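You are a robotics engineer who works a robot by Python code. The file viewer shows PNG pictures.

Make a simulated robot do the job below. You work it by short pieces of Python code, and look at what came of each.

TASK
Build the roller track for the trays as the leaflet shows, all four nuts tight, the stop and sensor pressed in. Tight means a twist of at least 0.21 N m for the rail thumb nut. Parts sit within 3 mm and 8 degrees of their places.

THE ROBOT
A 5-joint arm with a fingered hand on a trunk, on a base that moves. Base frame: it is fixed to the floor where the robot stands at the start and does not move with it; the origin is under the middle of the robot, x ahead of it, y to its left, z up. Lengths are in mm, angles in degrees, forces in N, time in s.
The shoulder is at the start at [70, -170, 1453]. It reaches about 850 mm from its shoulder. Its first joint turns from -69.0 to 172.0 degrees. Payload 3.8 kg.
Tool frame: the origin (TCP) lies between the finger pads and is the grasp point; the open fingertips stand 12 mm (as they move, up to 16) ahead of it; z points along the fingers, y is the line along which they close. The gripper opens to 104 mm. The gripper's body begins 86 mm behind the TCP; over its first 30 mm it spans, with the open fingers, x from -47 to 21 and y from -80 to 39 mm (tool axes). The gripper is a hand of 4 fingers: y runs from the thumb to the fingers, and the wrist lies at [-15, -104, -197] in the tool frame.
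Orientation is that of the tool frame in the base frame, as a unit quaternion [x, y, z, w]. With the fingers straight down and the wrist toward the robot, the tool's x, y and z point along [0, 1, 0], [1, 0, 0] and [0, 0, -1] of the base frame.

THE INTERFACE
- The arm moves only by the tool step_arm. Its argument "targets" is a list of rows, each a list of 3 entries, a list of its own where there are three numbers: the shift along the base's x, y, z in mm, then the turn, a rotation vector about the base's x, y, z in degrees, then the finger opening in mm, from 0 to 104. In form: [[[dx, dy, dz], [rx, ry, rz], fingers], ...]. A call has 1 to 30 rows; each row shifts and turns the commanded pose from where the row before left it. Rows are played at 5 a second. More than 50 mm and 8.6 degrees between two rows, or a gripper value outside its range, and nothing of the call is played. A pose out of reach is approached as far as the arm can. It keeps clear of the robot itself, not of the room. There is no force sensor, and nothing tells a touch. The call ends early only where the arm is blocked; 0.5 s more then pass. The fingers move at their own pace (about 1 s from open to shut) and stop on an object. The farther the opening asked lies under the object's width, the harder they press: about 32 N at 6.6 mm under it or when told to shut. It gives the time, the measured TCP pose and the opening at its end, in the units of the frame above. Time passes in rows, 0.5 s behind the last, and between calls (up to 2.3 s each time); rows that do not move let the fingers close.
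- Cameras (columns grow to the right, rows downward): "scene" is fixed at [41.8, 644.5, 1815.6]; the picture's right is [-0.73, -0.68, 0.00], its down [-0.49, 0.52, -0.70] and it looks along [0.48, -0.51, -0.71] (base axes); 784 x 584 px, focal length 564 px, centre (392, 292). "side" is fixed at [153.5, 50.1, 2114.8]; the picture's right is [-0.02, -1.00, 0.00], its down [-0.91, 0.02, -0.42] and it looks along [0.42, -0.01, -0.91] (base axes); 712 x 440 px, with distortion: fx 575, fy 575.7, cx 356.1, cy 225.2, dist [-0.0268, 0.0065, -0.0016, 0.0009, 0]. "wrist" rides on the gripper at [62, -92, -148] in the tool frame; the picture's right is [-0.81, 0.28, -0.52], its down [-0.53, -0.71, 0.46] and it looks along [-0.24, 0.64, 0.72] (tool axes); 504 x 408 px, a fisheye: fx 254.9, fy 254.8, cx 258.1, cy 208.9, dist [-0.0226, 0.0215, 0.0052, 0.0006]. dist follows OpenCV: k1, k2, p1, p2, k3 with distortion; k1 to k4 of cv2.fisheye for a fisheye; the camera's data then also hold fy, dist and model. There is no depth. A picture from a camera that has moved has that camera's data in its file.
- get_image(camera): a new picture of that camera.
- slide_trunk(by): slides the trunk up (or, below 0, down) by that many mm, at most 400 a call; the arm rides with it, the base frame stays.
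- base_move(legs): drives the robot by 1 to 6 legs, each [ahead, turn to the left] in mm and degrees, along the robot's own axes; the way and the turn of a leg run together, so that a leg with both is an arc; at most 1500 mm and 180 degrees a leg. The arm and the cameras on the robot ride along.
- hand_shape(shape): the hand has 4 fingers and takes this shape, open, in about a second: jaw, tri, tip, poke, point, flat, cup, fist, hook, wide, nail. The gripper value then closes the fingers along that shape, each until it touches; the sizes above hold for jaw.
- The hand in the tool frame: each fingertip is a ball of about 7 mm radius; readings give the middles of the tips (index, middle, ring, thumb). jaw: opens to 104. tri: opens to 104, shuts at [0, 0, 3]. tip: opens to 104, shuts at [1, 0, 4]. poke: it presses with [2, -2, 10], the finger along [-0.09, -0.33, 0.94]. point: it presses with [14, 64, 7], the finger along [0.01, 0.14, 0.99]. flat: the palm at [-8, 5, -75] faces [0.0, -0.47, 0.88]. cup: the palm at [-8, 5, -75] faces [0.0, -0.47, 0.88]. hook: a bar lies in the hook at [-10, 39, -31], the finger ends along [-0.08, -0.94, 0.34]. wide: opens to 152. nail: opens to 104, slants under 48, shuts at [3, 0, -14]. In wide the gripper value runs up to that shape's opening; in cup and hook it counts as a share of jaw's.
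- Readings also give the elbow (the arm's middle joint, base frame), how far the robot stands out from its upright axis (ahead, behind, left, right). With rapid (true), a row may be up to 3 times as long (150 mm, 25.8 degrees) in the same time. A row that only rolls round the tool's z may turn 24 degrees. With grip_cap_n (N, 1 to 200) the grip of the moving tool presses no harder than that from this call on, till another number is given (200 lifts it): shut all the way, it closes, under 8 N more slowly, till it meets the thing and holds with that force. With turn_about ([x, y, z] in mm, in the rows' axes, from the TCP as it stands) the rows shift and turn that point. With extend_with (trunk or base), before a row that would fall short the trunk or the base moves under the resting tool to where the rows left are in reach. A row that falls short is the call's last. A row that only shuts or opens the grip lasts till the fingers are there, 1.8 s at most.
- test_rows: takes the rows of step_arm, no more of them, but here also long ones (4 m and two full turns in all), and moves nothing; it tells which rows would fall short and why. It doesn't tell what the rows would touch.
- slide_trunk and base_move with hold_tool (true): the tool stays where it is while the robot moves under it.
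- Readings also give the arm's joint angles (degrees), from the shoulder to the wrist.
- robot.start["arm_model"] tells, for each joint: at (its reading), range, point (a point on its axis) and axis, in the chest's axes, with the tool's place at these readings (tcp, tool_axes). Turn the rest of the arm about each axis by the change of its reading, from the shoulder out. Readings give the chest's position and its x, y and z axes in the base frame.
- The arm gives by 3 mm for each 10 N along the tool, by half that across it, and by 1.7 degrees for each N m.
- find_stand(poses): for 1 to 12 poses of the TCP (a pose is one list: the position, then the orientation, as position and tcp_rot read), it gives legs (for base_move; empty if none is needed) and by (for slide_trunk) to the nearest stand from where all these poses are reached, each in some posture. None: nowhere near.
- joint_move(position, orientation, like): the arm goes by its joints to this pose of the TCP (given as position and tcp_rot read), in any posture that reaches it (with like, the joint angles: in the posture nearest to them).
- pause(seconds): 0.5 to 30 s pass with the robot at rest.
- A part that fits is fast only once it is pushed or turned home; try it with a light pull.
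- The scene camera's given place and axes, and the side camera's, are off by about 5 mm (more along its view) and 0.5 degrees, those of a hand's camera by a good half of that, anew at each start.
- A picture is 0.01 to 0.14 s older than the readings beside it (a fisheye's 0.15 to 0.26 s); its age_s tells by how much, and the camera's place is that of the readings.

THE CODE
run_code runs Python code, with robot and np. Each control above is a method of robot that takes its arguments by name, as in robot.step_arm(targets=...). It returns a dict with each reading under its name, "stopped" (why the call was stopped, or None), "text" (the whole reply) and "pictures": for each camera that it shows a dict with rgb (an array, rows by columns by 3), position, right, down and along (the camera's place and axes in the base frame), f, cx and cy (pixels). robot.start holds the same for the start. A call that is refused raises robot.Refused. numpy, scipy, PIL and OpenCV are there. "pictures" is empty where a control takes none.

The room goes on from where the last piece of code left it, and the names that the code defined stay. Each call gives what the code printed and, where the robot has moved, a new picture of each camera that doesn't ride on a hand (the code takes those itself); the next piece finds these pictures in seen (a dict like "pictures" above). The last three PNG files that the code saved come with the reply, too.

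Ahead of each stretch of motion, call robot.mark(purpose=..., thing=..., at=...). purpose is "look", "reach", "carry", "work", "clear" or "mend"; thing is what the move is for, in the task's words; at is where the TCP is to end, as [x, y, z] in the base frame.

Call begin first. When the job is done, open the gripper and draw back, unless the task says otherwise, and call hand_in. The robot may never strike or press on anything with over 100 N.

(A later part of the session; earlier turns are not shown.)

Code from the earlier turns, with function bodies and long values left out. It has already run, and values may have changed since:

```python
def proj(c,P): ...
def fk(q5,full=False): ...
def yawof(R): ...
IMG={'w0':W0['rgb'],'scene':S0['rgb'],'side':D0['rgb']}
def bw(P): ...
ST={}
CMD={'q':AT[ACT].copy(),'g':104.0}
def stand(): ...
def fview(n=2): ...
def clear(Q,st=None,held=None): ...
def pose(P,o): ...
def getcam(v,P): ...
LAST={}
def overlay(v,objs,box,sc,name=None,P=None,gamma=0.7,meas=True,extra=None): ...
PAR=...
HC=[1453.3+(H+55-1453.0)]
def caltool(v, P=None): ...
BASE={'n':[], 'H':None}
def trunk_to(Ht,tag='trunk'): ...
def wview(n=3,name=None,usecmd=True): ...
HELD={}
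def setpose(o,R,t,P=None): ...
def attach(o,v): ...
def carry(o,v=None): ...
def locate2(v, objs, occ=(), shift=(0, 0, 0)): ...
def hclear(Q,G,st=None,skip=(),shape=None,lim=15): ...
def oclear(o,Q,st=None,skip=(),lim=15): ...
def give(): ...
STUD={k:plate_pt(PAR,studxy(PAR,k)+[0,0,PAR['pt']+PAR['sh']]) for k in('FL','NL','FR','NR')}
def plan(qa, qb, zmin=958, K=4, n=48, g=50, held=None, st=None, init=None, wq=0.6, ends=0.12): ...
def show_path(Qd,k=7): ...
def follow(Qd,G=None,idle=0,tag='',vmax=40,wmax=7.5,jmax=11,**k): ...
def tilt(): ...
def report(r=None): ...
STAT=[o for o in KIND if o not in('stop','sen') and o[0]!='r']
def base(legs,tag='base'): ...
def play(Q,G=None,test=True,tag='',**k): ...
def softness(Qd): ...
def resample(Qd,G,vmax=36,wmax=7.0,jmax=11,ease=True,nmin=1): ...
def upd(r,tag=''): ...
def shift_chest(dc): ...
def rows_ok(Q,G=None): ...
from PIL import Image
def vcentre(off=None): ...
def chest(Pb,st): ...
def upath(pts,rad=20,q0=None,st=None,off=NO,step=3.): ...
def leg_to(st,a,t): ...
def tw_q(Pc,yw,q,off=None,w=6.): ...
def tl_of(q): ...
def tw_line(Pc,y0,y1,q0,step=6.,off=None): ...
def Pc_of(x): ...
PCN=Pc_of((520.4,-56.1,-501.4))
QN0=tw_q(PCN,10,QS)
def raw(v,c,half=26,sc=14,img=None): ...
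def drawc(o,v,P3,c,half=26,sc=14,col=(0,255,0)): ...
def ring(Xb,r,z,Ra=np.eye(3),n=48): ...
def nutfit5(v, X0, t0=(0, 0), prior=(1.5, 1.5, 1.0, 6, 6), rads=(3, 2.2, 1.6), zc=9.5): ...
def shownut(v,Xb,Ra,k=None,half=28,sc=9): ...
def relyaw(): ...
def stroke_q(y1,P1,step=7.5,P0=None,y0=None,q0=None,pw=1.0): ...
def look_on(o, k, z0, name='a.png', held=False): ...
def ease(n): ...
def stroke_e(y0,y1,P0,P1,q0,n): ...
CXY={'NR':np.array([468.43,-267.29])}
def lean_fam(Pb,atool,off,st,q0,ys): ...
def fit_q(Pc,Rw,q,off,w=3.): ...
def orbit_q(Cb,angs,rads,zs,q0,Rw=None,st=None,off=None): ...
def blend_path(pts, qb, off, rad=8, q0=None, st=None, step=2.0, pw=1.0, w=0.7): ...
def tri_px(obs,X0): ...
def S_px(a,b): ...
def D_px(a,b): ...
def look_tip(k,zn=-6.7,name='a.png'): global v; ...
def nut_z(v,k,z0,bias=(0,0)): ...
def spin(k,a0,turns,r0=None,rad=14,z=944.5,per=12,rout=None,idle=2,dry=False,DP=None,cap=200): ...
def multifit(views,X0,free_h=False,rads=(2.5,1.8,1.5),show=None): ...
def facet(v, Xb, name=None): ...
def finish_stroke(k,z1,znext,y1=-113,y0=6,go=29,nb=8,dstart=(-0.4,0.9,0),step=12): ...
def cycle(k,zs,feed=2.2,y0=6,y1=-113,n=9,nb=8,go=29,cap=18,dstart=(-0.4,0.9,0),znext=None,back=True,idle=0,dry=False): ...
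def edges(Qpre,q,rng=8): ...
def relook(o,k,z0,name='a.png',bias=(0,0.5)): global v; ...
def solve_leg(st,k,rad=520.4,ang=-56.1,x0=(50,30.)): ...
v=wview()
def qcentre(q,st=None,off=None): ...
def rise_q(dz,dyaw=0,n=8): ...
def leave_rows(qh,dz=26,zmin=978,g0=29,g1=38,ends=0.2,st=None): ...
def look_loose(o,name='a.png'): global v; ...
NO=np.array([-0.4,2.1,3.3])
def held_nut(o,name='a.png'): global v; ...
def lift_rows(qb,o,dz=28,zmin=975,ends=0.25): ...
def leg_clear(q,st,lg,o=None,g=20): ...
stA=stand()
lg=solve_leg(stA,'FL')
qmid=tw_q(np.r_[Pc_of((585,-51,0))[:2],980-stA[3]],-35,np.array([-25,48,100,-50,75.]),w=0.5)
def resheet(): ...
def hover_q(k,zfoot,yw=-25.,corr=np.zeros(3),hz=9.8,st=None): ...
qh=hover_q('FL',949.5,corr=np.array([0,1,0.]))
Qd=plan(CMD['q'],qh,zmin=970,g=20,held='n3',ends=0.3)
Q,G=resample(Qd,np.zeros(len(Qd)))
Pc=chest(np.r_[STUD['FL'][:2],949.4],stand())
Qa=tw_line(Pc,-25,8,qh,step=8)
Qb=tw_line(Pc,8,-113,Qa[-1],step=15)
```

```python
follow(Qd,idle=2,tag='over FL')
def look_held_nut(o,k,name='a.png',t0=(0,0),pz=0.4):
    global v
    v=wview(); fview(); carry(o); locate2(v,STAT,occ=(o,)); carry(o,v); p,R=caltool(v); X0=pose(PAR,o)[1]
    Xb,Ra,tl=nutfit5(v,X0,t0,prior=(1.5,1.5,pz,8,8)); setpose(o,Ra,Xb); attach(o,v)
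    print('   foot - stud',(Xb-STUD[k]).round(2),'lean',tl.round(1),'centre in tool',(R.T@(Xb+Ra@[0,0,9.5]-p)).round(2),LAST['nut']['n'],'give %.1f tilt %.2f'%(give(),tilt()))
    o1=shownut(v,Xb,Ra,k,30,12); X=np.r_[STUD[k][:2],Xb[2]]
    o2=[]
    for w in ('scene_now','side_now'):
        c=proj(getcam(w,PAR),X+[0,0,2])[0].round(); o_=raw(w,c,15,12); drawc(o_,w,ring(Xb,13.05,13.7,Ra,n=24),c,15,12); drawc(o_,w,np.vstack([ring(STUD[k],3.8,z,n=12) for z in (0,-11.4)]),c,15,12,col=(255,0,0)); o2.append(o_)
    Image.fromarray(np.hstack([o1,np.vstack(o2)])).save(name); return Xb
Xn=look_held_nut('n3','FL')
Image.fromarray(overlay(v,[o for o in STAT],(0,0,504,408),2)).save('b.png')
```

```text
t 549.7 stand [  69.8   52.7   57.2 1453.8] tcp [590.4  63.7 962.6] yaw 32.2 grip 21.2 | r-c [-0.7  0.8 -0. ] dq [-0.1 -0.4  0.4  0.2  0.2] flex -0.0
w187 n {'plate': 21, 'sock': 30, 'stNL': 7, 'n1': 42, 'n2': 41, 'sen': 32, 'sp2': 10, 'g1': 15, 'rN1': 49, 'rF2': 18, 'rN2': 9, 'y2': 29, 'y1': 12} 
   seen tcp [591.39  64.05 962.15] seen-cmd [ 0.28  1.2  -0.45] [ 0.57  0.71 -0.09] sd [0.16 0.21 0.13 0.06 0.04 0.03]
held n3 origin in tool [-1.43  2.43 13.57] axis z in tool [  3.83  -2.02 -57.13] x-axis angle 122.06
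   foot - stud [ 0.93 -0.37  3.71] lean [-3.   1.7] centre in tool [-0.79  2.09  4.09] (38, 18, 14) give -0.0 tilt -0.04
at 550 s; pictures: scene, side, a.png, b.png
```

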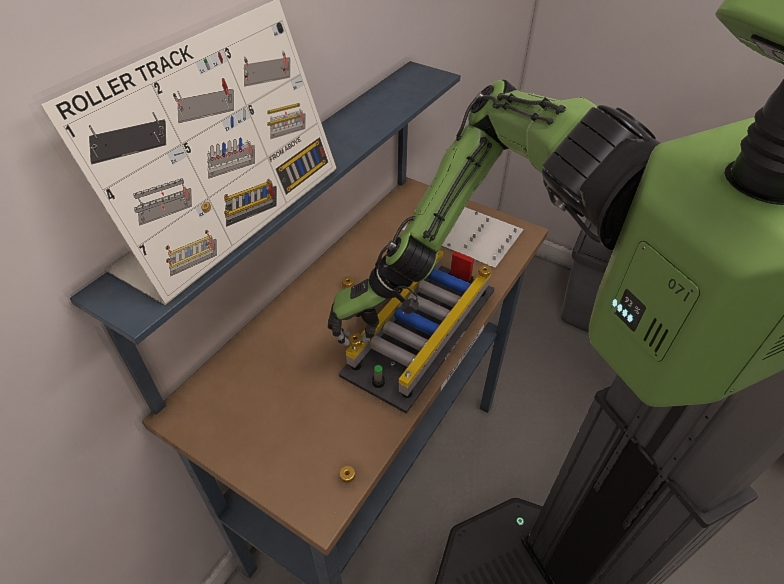

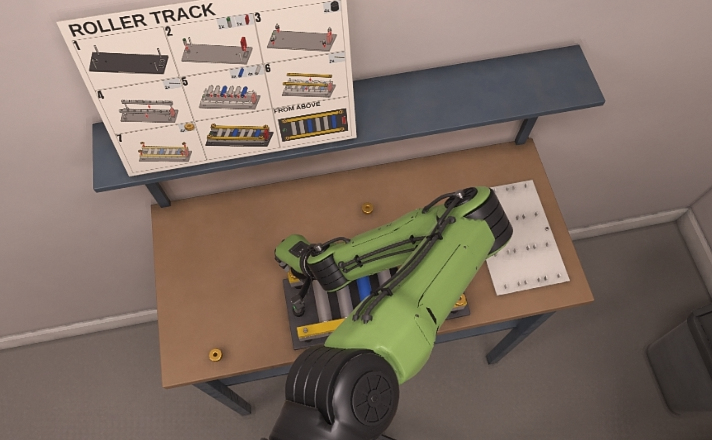

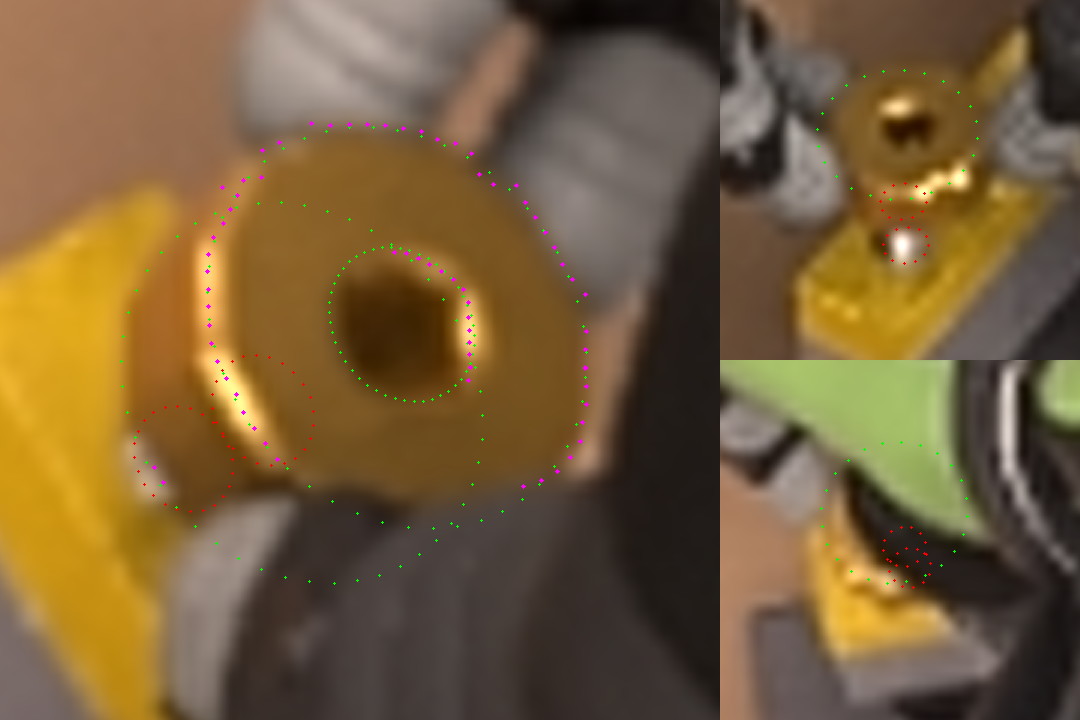

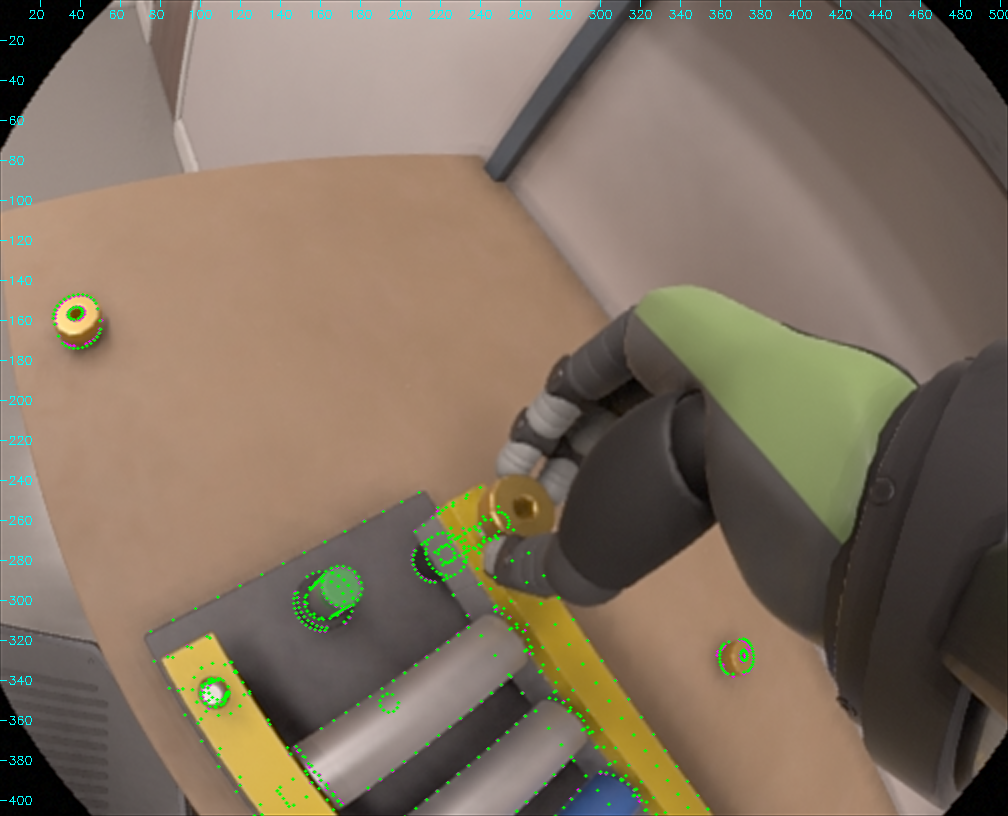

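```python
NO=np.array([-0.8,2.1,4.0])
def feed_nut(dxy,dzs,idle=2,tag='feed'):
    c0=vcentre(NO); yw=relyaw(); q=CMD['q']; Q=[]
    for dz in dzs: q=tw_q(chest(c0+np.r_[dxy,dz],stand()),yw,q); Q.append(q)
    play(np.array(Q+[Q[-1]]*idle),tag=tag)
feed_nut([-0.8,0.3],[-1.2,-2.2,-4.2,-6.2])
Xn=look_held_nut('n3','FL'); print(ST['fingertips'])
```

```text
t 551.3 stand [  69.8   52.7   57.2 1453.8] tcp [590.9  65.8 956.9] yaw 32.2 grip 21.3 | r-c [0.6 2.7 0.5] dq [-0.1 -0.3  0.6  0.1  0.3] flex 0.0
w188 n {'plate': 21, 'sock': 29, 'stNL': 7, 'n1': 43, 'n2': 44, 'sen': 32, 'sp2': 10, 'g1': 14, 'rN1': 41, 'rF2': 17, 'rN2': 8, 'y2': 27, 'y1': 12} 
   seen tcp [590.83  64.74 957.43] seen-cmd [0.53 1.61 1.04] [0.64 0.58 0.  ] sd [0.15 0.2  0.13 0.06 0.04 0.03]
held n3 origin in tool [-2.04  3.22 13.39] axis z in tool [  5.52  -2.4  -56.98] x-axis angle 122.05
   foot - stud [ 1.46  0.31 -0.82] lean [-4.6  2.5] centre in tool [-1.12  2.82  3.94] (32, 20, 14) give 0.5 tilt 0.04
[[7.7, 15.6, 4.1], [-8.7, 15.5, 3.0], [-25.7, -3.9, -65.8], [0.4, -18.8, 2.8]]
at 551 s; pictures: scene, side, a.png
```

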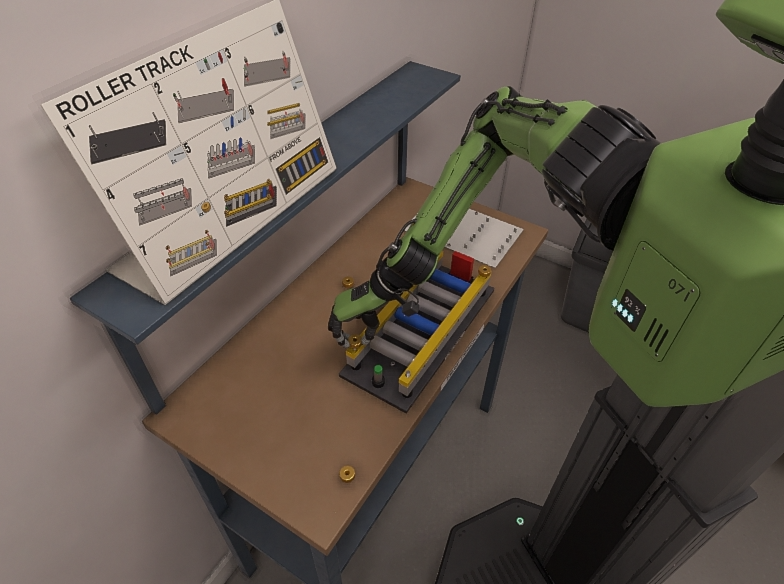

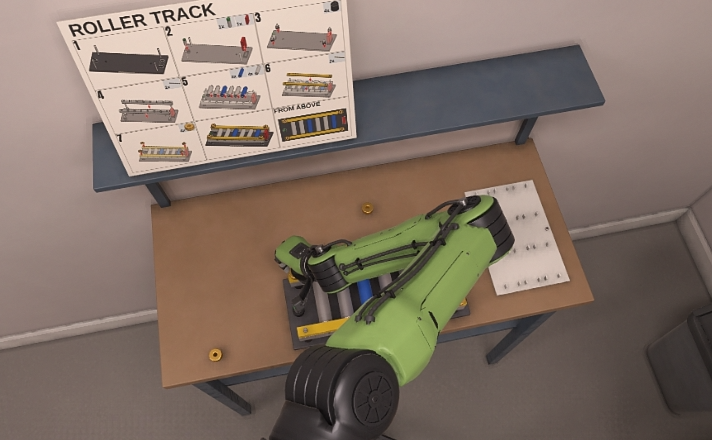

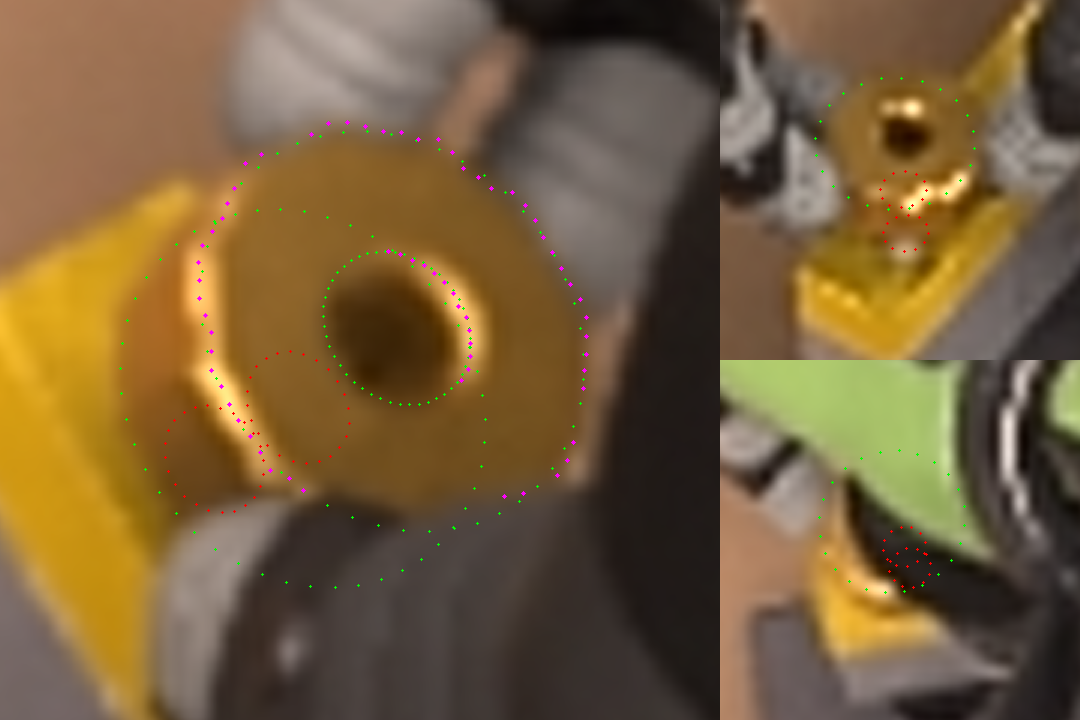

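```python
feed_nut([0.9,-0.6],[-0.3,-0.6])
Xn=look_held_nut('n3','FL',t0=(-3,1)); print(ST['fingertips'])
```

```text
t 552.4 stand [  69.9   53.    57.2 1453.8] tcp [592.2  63.3 955.9] yaw 32.2 grip 19.8 | r-c [1.  0.8 0.1] dq [-0.1 -0.4  0.5  0.1  0.3] flex -0.6
w189 n {'plate': 21, 'sock': 29, 'stNL': 6, 'n1': 43, 'n2': 43, 'sen': 29, 'sp2': 10, 'g1': 14, 'rN1': 44, 'rF2': 16, 'rN2': 8, 'y2': 27, 'y1': 12} 
   seen tcp [591.38  63.85 955.8 ] seen-cmd [0.18 1.32 0.02] [0.66 0.7  0.  ] sd [0.15 0.2  0.12 0.05 0.04 0.03]
held n3 origin in tool [-1.01  2.57 13.38] axis z in tool [  4.11  -0.09 -57.15] x-axis angle 122.16
   foot - stud [ 0.88 -0.05 -2.43] lean [-1.8  2.5] centre in tool [-0.33  2.55  3.91] (35, 17, 14) give 0.1 tilt -0.56
[[8.5, 17.1, 3.8], [-8.5, 16.4, 4.0], [-25.7, -3.9, -65.8], [0.4, -18.8, 2.8]]
at 552 s; pictures: scene, side, a.png
```

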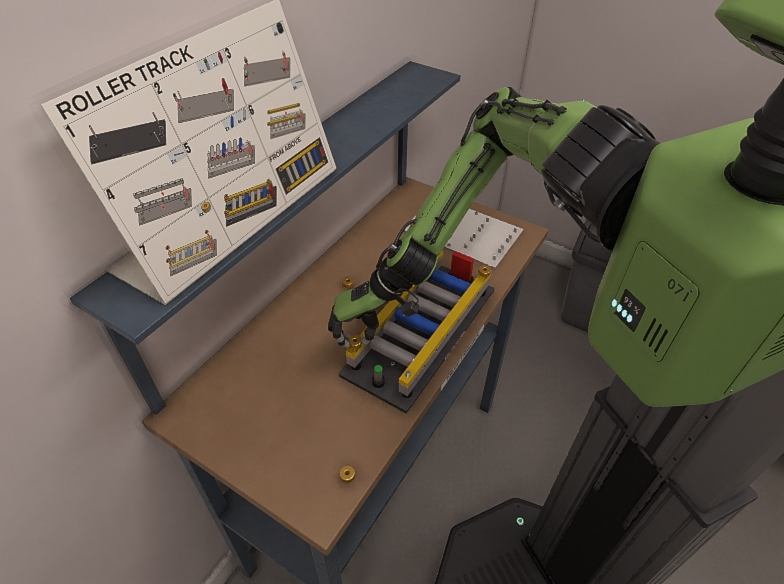

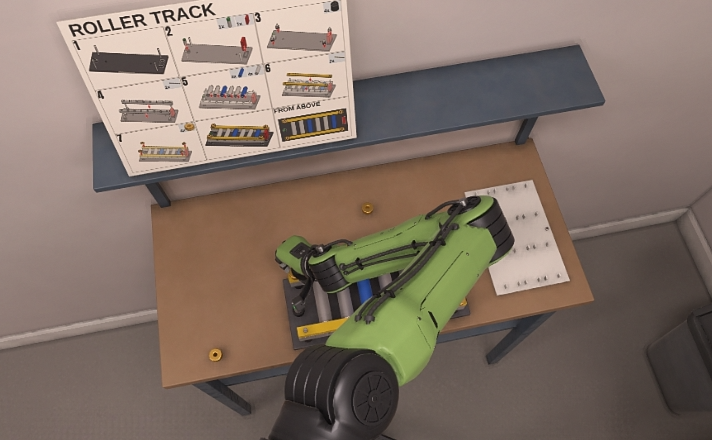

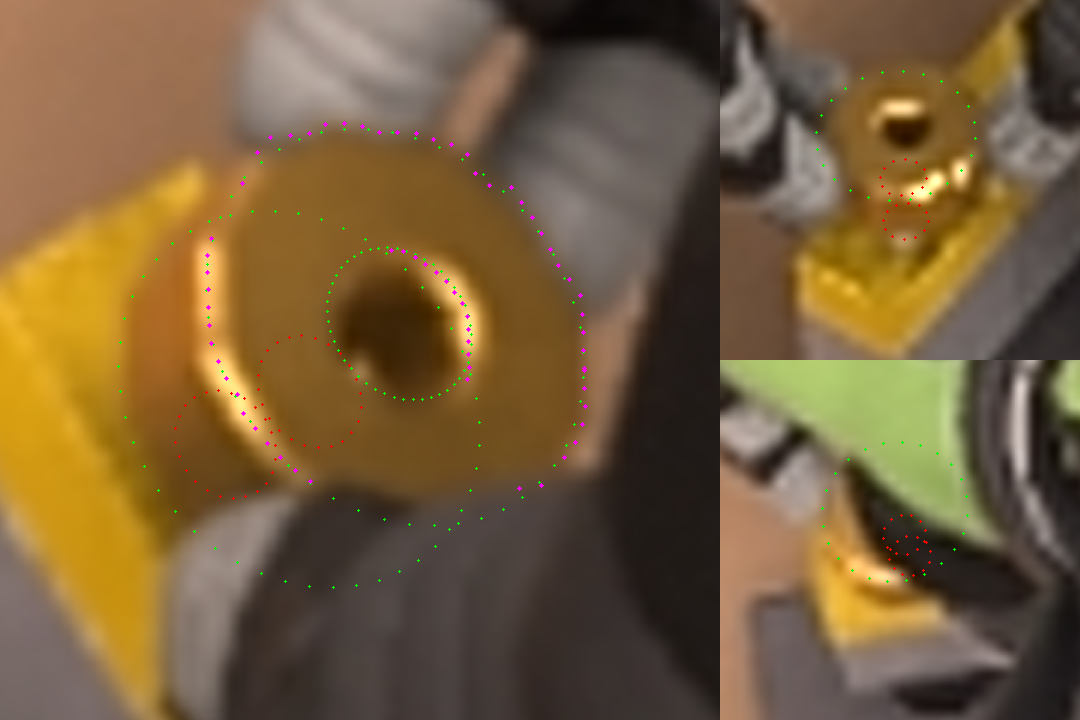

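```python
robot.mark(purpose='work',thing='rail thumb nut',at=[float(a) for a in bw(np.r_[STUD['FL'][:2],948.])])
trunk_to(HC[0]-6.0); print(ST['chest position'],ST['fingertips'])
Xn=look_held_nut('n3','FL',pz=1.5)
print(nut_z(v,'FL',-6,(0.6,0.0)))
```

```text
t 553.0 stand [  70.2   53.2   57.2 1447.8] tcp [591.9  63.9 950.5] yaw 32.2 grip 21.3 | r-c [0.7 1.4 0.7] dq [ 0.2 -0.8  0.2  0.3 -0.2] flex -0.4
[65.8, 64.5, 1450.3] [[8.5, 17.1, 3.8], [-8.5, 16.4, 4.0], [-25.7, -3.9, -65.8], [0.1, -18.3, 2.1]]
w190 n {'plate': 21, 'sock': 29, 'stNL': 8, 'n1': 41, 'n2': 44, 'sen': 32, 'sp2': 10, 'g1': 13, 'rN1': 43, 'rF2': 17, 'rN2': 10, 'y2': 25, 'y1': 12} 
   seen tcp [591.59  63.54 954.53] seen-cmd [0.39 1.02 4.74] [ 0.67  0.55 -0.07] sd [0.14 0.19 0.12 0.05 0.04 0.02]
held n3 origin in tool [-0.46  2.66 12.94] axis z in tool [  1.79  -0.96 -57.27] x-axis angle 122.14
   foot - stud [ 0.92  0.15 -3.24] lean [-1.5  0.1] centre in tool [-0.16  2.5   3.44] (34, 16, 13) give 0.7 tilt -0.45
-3.2665600502703
at 553 s; pictures: scene, side, a.png
```

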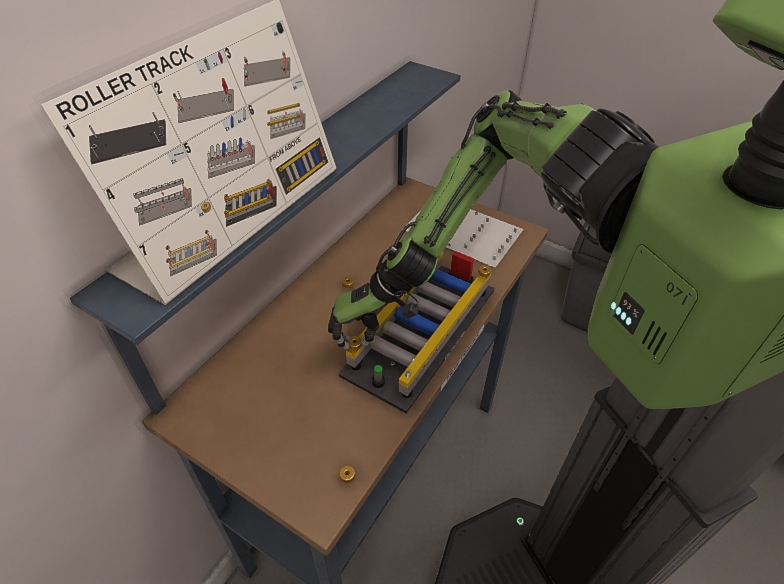

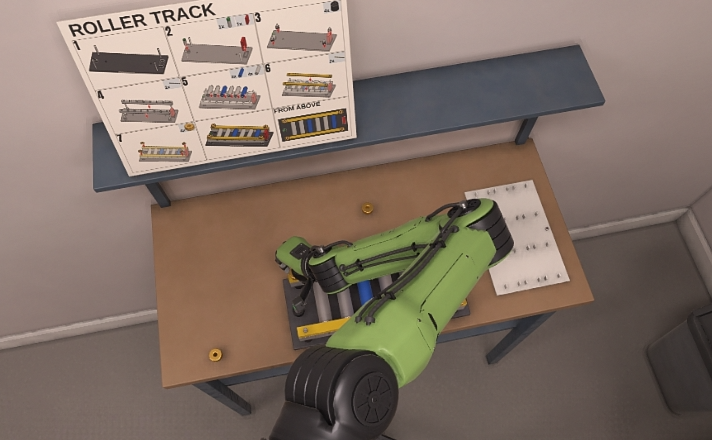

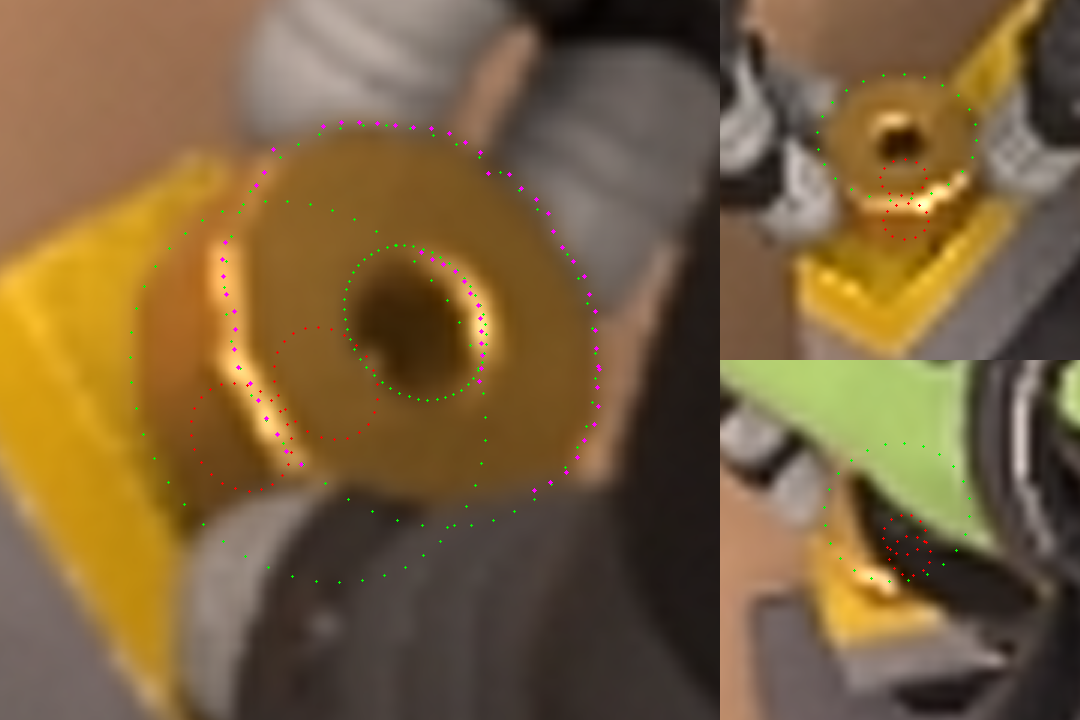

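```python
r=robot.pause(seconds=0.5); upd(r,'pause'); report(r); print(ST['chest position'],ST['fingertips'])
Xn=look_held_nut('n3','FL',pz=2.0)
print(nut_z(v,'FL',-5.5,(0.7,0.1)))
```

```text
t 553.5 stand [  70.2   53.2   57.2 1447.8] tcp [591.9  63.8 950.6] yaw 32.2 grip 21.4 | r-c [0.7 1.3 0.8] dq [ 0.2 -0.9  0.2  0.3 -0.4] flex -0.3
[65.6, 64.4, 1450.5] [[8.5, 17.1, 3.8], [-8.5, 16.4, 4.0], [-25.7, -3.9, -65.8], [0.1, -18.3, 2.1]]
w191 n {'plate': 21, 'sock': 28, 'stNL': 6, 'n1': 41, 'n2': 41, 'sen': 32, 'sp2': 12, 'g1': 13, 'rN1': 43, 'rF2': 16, 'rN2': 8, 'y2': 23, 'y1': 12} 
   seen tcp [592.06  64.02 951.22] seen-cmd [0.87 1.49 1.44] [ 0.74  0.44 -0.04] sd [0.15 0.19 0.12 0.05 0.04 0.02]
held n3 origin in tool [-0.86  2.63 12.34] axis z in tool [  3.05  -0.03 -57.22] x-axis angle 122.15
   foot - stud [ 1.6   0.28 -5.95] lean [-1.5  1.6] centre in tool [-0.35  2.63  2.85] (37, 19, 12) give 0.8 tilt -0.32
-5.300128558214965
at 553 s; pictures: scene, side, a.png
```

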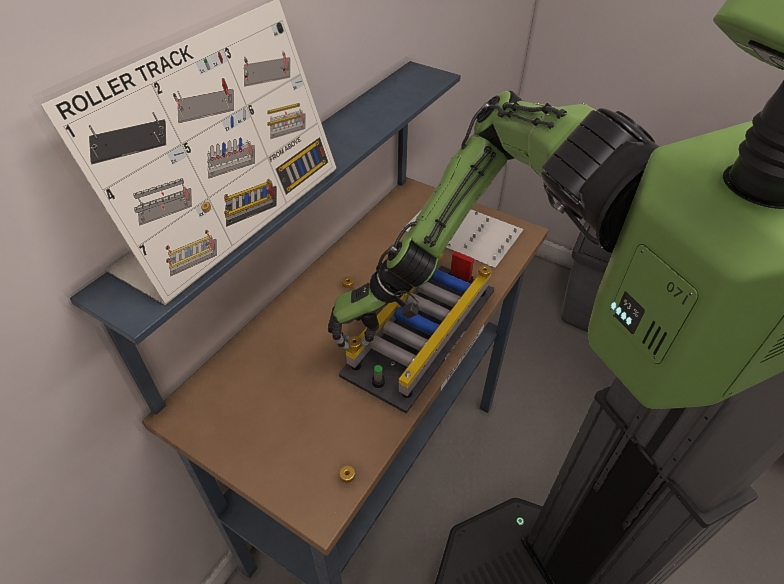

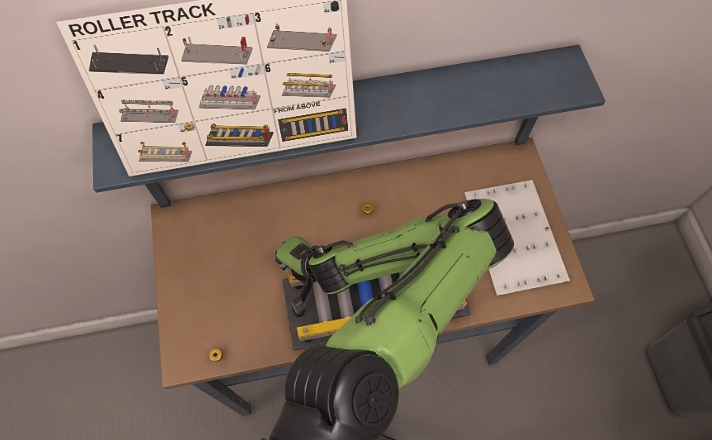

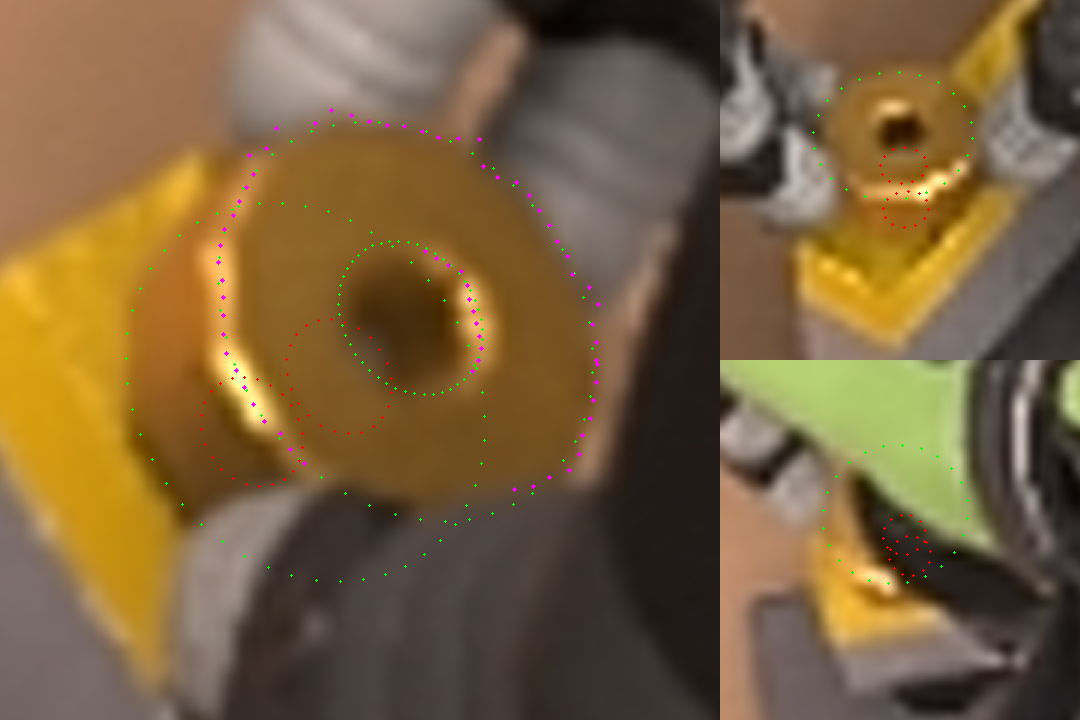

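```python
NO=np.array([-0.4,2.3,3.3]); HELD.pop('n3',None); c0=vcentre(NO); print(c0,c0-STUD['FL']); CXY['FL']=c0[:2]+[0.5,0.2]
Qt=stroke_q(-113,np.r_[CXY['FL'],947.3],step=8.2); play(np.vstack([Qt,Qt[-1:],Qt[-1:]]),tag='first stroke')
Xb=relook('n3','FL',-5.8,bias=(0,0)); Image.fromarray(np.clip(IMG[v],0,255).astype(np.uint8)).resize((1512,1224),Image.LANCZOS).save('b.png')
```

```text
[593.37  63.43 946.5 ] [ 0.27 -1.2   1.66]
t 556.1 stand [  69.9   53.5   57.2 1447.8] tcp [592.5  66.9 951.9] yaw -56.1 grip 20.8 | r-c [-0.4  1.1  1.3] dq [-0.6 -0.5  0.5  0.3  0.8] flex 0.3
w192 n {'plate': 18, 'sock': 29, 'stNL': 9, 'n2': 40, 'sen': 31, 'sp1': 15, 'sp2': 6, 'g1': 12, 'g2': 21, 'rN1': 17, 'rF2': 12, 'y2': 9, 'y1': 42} 
   seen tcp [593.2   65.59 950.21] seen-cmd [ 0.3  -0.17 -0.38] [ 0.57 -0.07  0.17] sd [0.31 0.23 0.14 0.05 0.06 0.05]
   nut [ 0.61  0.06 -5.87] facet (11.3, 0.25, 30) centre in tool [-0.11  1.05  1.74] tips [[7.8, 15.4, 4.1], [-9.1, 15.5, 3.0], [0.4, -19.6, 3.4]]
at 556 s; pictures: scene, side, a.png, b.png
```

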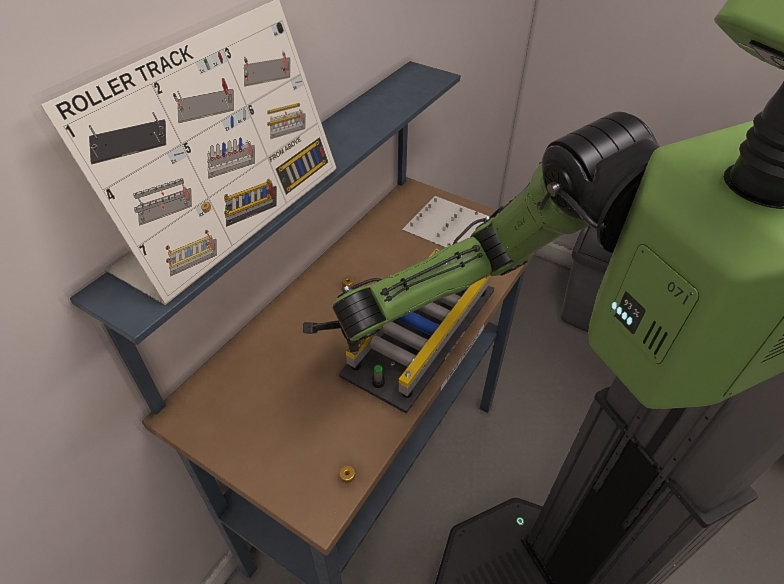

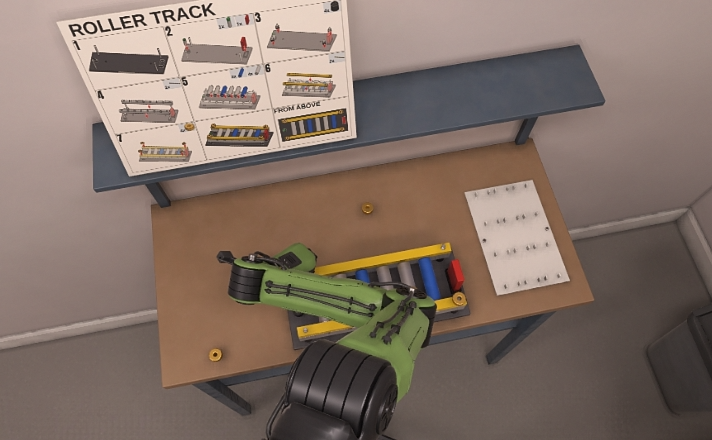

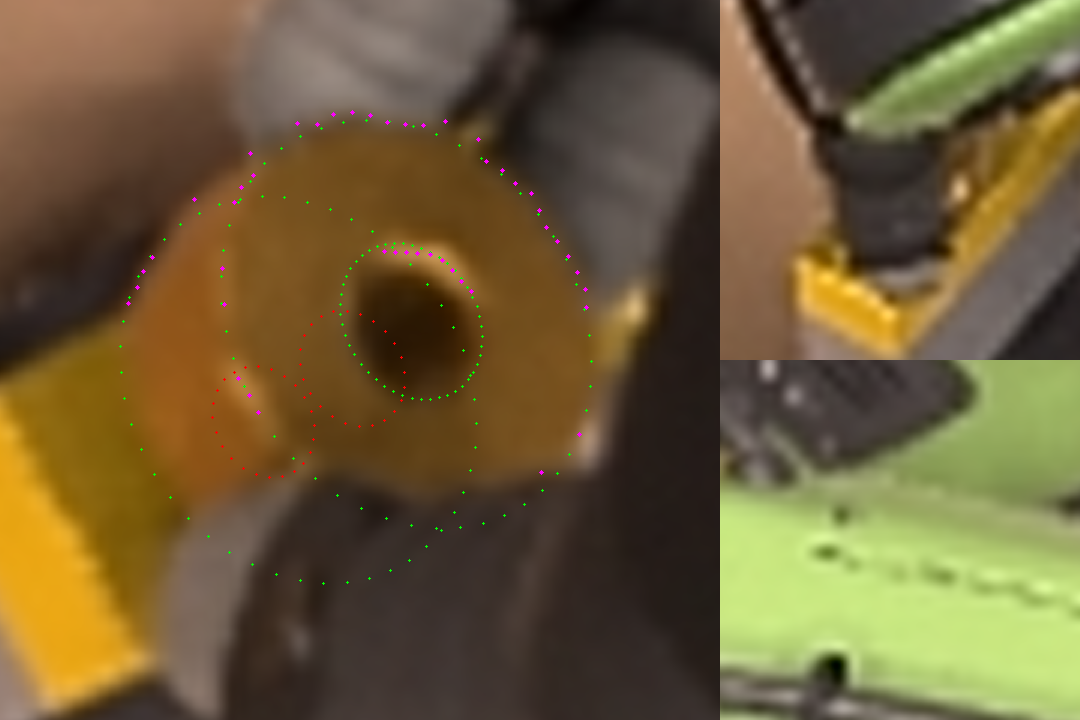

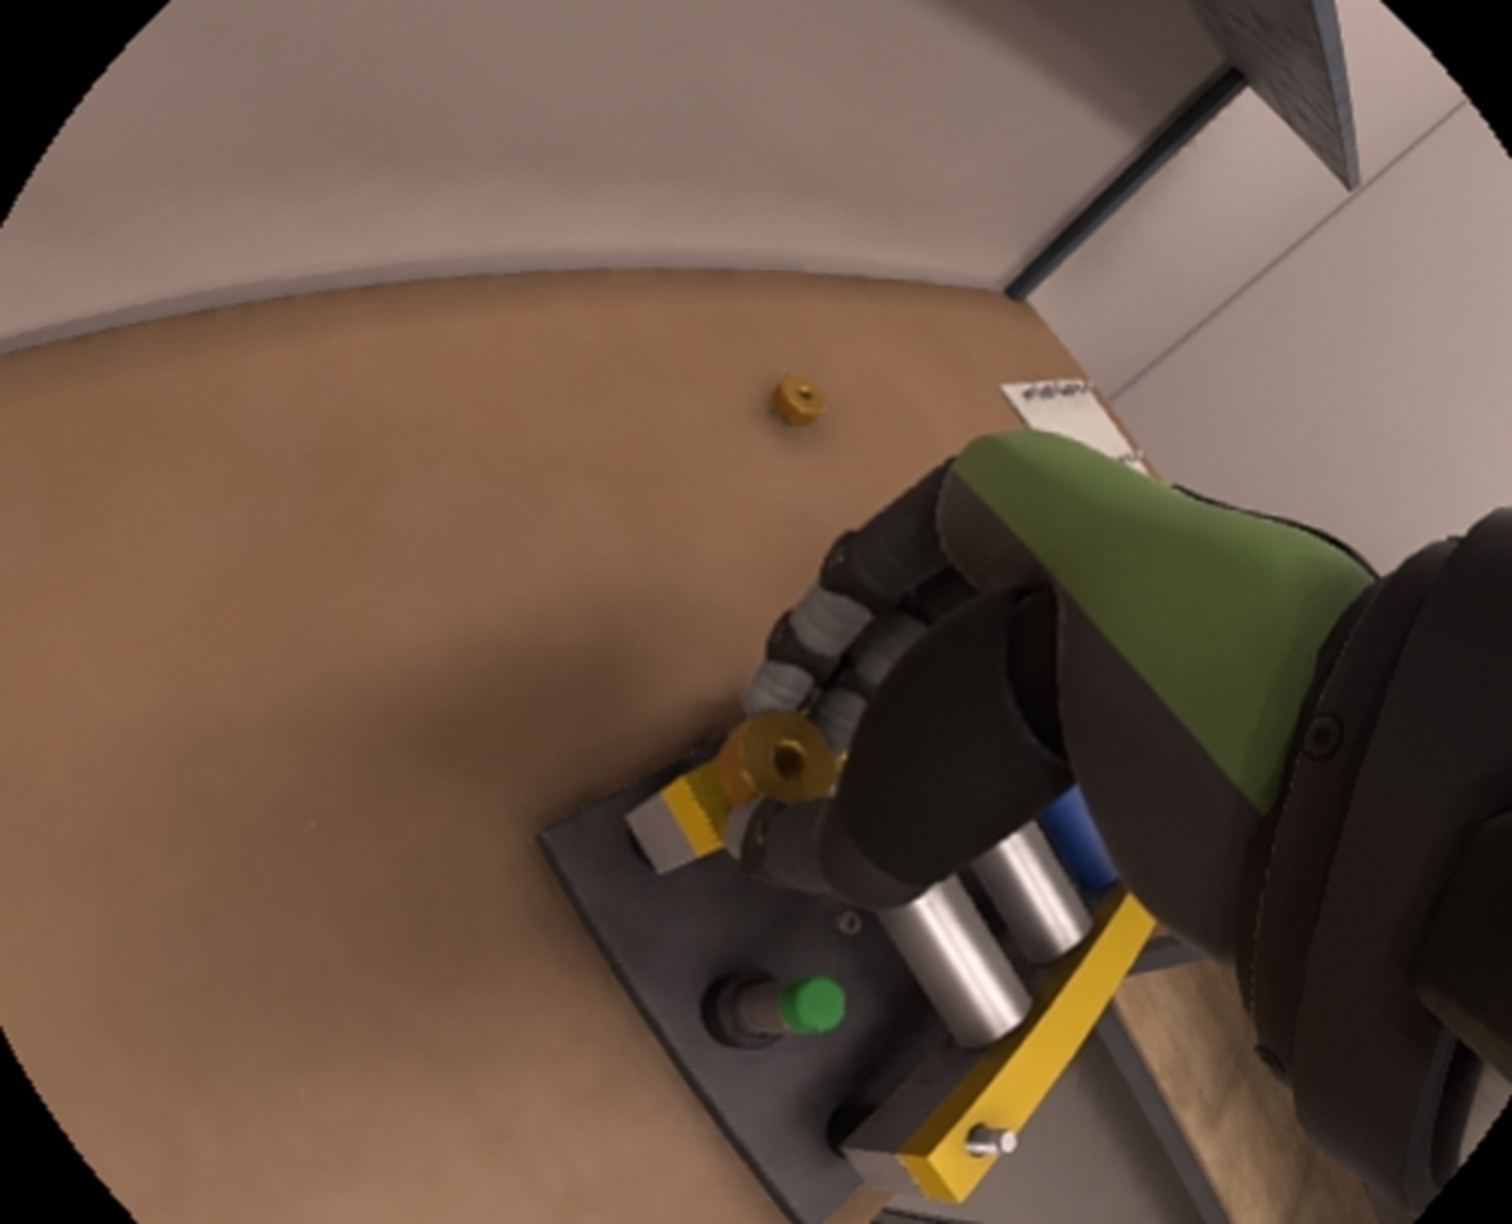

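```python
DS={'FL':np.array([-0.6,0.6])}; DE={'FL':np.array([-0.6,0.9])}
def mid_path(k,y0,y1,za,zb_,q0,n,fwd=True):
    # pinch centre: start offset -> none at a third -> end offset
    st=stand(); Q=[]; q=q0; yp=y0
    for t in ease(n):
        yw=y0*(1-t)+y1*t; d=np.array([np.interp(-yw,[-8,25,60,113],[DS[k][i],0,0,DE[k][i]]) for i in (0,1)]); sag=np.interp(-yw,[-8,25,113],[1.8,0,-0.2])
        for y_ in np.linspace(yp,yw,3)[1:]: q=tw_q(chest(np.r_[CXY[k]+d,za*(1-t)+zb_*t+sag],st),y_,q)
        Q.append(q); yp=yw
    return np.array(Q)
def at_yaw(k,yw,z,q0): return mid_path(k,yw,yw,z,z,q0,1)[0]
def back_rows(k,z0,z1,y1=-113,y0=8,nb=8,q0=None):
    qo=at_yaw(k,y1-0.3,z0+0.4,CMD['q'] if q0 is None else q0); return np.vstack([qo,mid_path(k,y1,y0,z0+0.4,z1,qo,nb)])
def cyc(k,zn,y0=8,y1=-113,n=9,nb=8,go=30,cap=14,idle=0,back=True,hz=9.3,dry=False):
    # zn: depth of the nut's foot under the stud's top at the start
    z=STUD[k][2]+zn+hz; qa0=at_yaw(k,y0+0.3,z-0.3,CMD['q']); qa=at_yaw(k,y0,z-0.3,qa0); Qt=mid_path(k,y0,y1,z-0.3,z-0.9,qa,n); Q=[qa0,qa,Qt]; G=[0]*(2+n)
    if back: Qr=back_rows(k,z-0.9,z-0.4,y1,y0,nb,Qt[-1]); Q+=[Qr]+[Qr[-1]]*idle; G+=[go]*(len(Qr)+idle)
    else: Q+=[Qt[-1]]*idle; G+=[0]*idle
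    Q=np.vstack(Q); G=np.array(G,float)
    if dry: print([round(float(tl_of(q)),1) for q in Q],rows_ok(Q,G),hclear(Q,np.where(G>0,G,20),skip=('n1','n2','n3','n4','st'+k),lim=8)); return
    play(Q,G,tag='stroke',rapid=True,grip_cap_n=cap)
Qr=back_rows('FL',947.5,948.3); play(np.vstack([Qr,Qr[-1],Qr[-1]]),np.full(len(Qr)+2,30.),tag='back',rapid=True)
Xb=relook('n3','FL',-5.8,bias=(0.3,0.3)); cyc('FL',-5.8,dry=True)
```

```text
t 558.4 stand [  69.7   53.3   57.2 1447.8] tcp [591.5  62.2 954. ] yaw 65.0 grip 30.9 | r-c [-0.5 -0.2  0.6] dq [-0.  -0.3  1.  -1.   0.1] flex 0.2
w193 n {'plate': 9, 'sock': 29, 'stNL': 9, 'n1': 43, 'sen': 31, 'sp1': 3, 'sp2': 10, 'g1': 14, 'rN1': 33, 'rF2': 39, 'y2': 22, 'y1': 17} 
   seen tcp [592.02  62.16 953.55] seen-cmd [ 0.05 -0.19  0.13] [ 0.04  0.38 -0.42] sd [0.27 0.15 0.14 0.04 0.07 0.04]
   nut [-0.03  0.56 -4.73] facet (19.1, 0.23, 51) centre in tool [0.29 3.25 3.9 ] tips [[8.5, 22.4, 4.4], [-7.0, 22.2, 2.7], [0.2, -22.7, 3.4]]
[0.5, 0.6, 1.3, 0.6, 0.6, 1.1, 0.8, 0.0, 0.5, 0.4, 0.2, 0.2, 0.4, 0.4, 0.3, 1.1, 0.9, 0.4, 1.3, 0.5] every row is in reach {'y2': 5.9}
at 558 s; pictures: scene, side, a.png
```

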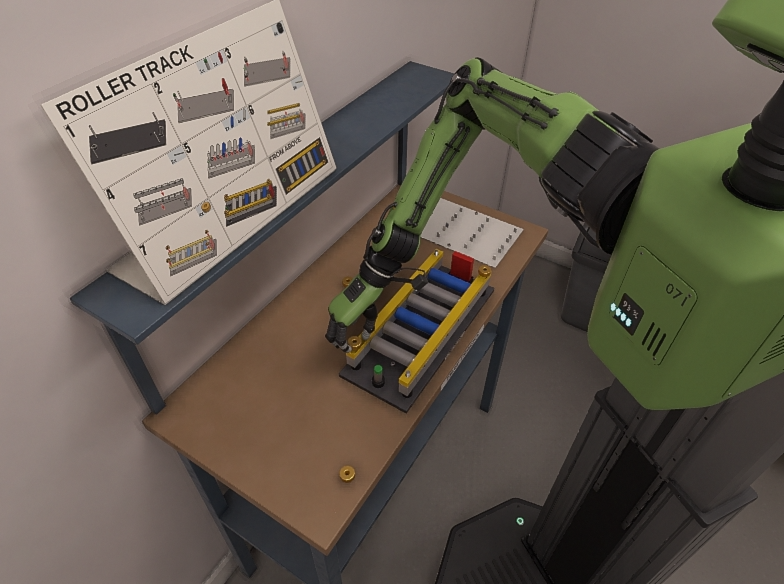

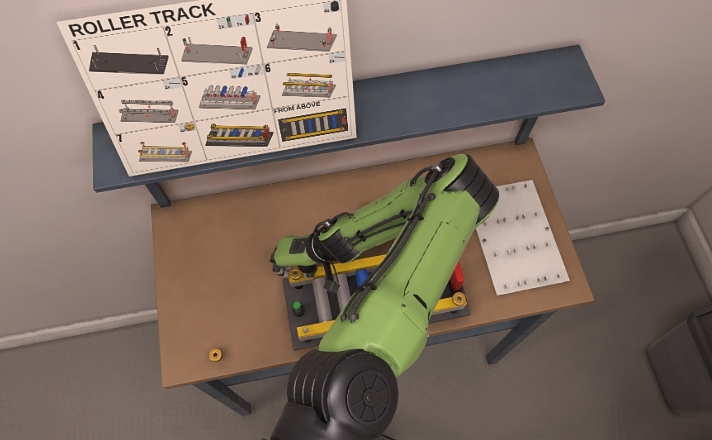

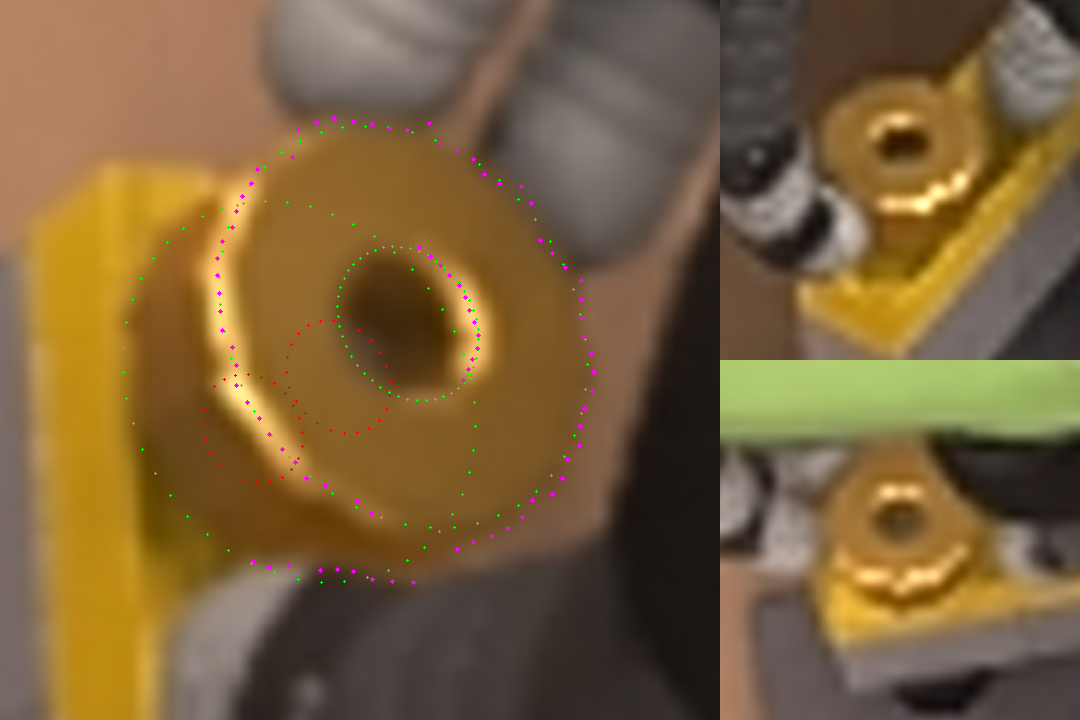

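```python
SAG={'FL':0.4,'NR':1.8}; DS['FL']=np.array([-0.85,1.5])
def mid_path(k,y0,y1,za,zb_,q0,n):
    st=stand(); Q=[]; q=q0; yp=y0
    for t in ease(n):
        yw=y0*(1-t)+y1*t; d=np.array([np.interp(-yw,[-8,25,60,113],[DS[k][i],0,0,DE[k][i]]) for i in (0,1)]); sag=np.interp(-yw,[-8,25,113],[SAG[k],0,-0.2])
        for y_ in np.linspace(yp,yw,3)[1:]: q=tw_q(chest(np.r_[CXY[k]+d,za*(1-t)+zb_*t+sag],st),y_,q)
        Q.append(q); yp=yw
    return np.array(Q)
z0=nut_z(v,'FL',-4.8,(0,0.55)); print(z0)
cyc('FL',-4.9); cyc('FL',-5.3); cyc('FL',-5.7,idle=2)
Xb=relook('n3','FL',-6,bias=(0,0.55)); print(nut_z(v,'FL',-6,(0,0.55)))
```

```text
-4.857234574563904
t 563.0 stand [  69.7   53.3   57.2 1447.8] tcp [592.1  62.7 953.6] yaw 64.9 grip 31.0 | r-c [ 0.4 -0.6  1.1] dq [-0.1 -0.1  0.8 -0.6  0.5] flex 0.0
t 567.6 stand [  69.7   53.3   57.2 1447.8] tcp [592.   63.9 953.9] yaw 64.9 grip 31.0 | r-c [0.3 0.7 1.8] dq [-0.4  0.2  1.  -0.8  0.9] flex 0.0
t 572.1 stand [  69.7   53.3   57.2 1447.8] tcp [591.9  61.8 953.3] yaw 65.2 grip 31.0 | r-c [ 0.2 -1.4  1.6] dq [-0.5  0.5  0.9 -0.5  0.8] flex 0.0
w194 n {'plate': 9, 'sock': 29, 'stNL': 9, 'n1': 41, 'sen': 30, 'sp2': 10, 'g1': 13, 'rN1': 34, 'rF2': 30, 'y2': 21, 'y1': 16} 
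   seen tcp [592.42  62.66 952.56] seen-cmd [ 0.74 -0.53  0.83] [-0.16  0.47 -0.23] sd [0.28 0.15 0.14 0.05 0.08 0.04]
   nut [-0.34  0.18 -5.53] facet (4.4, 0.21, 55) centre in tool [0.58 2.09 3.76] tips [[9.1, 22.1, 4.1], [-9.2, 21.8, 3.4], [-1.0, -23.5, 3.3]]
-6.107834593917119
at 572 s; pictures: scene, side, a.png
```

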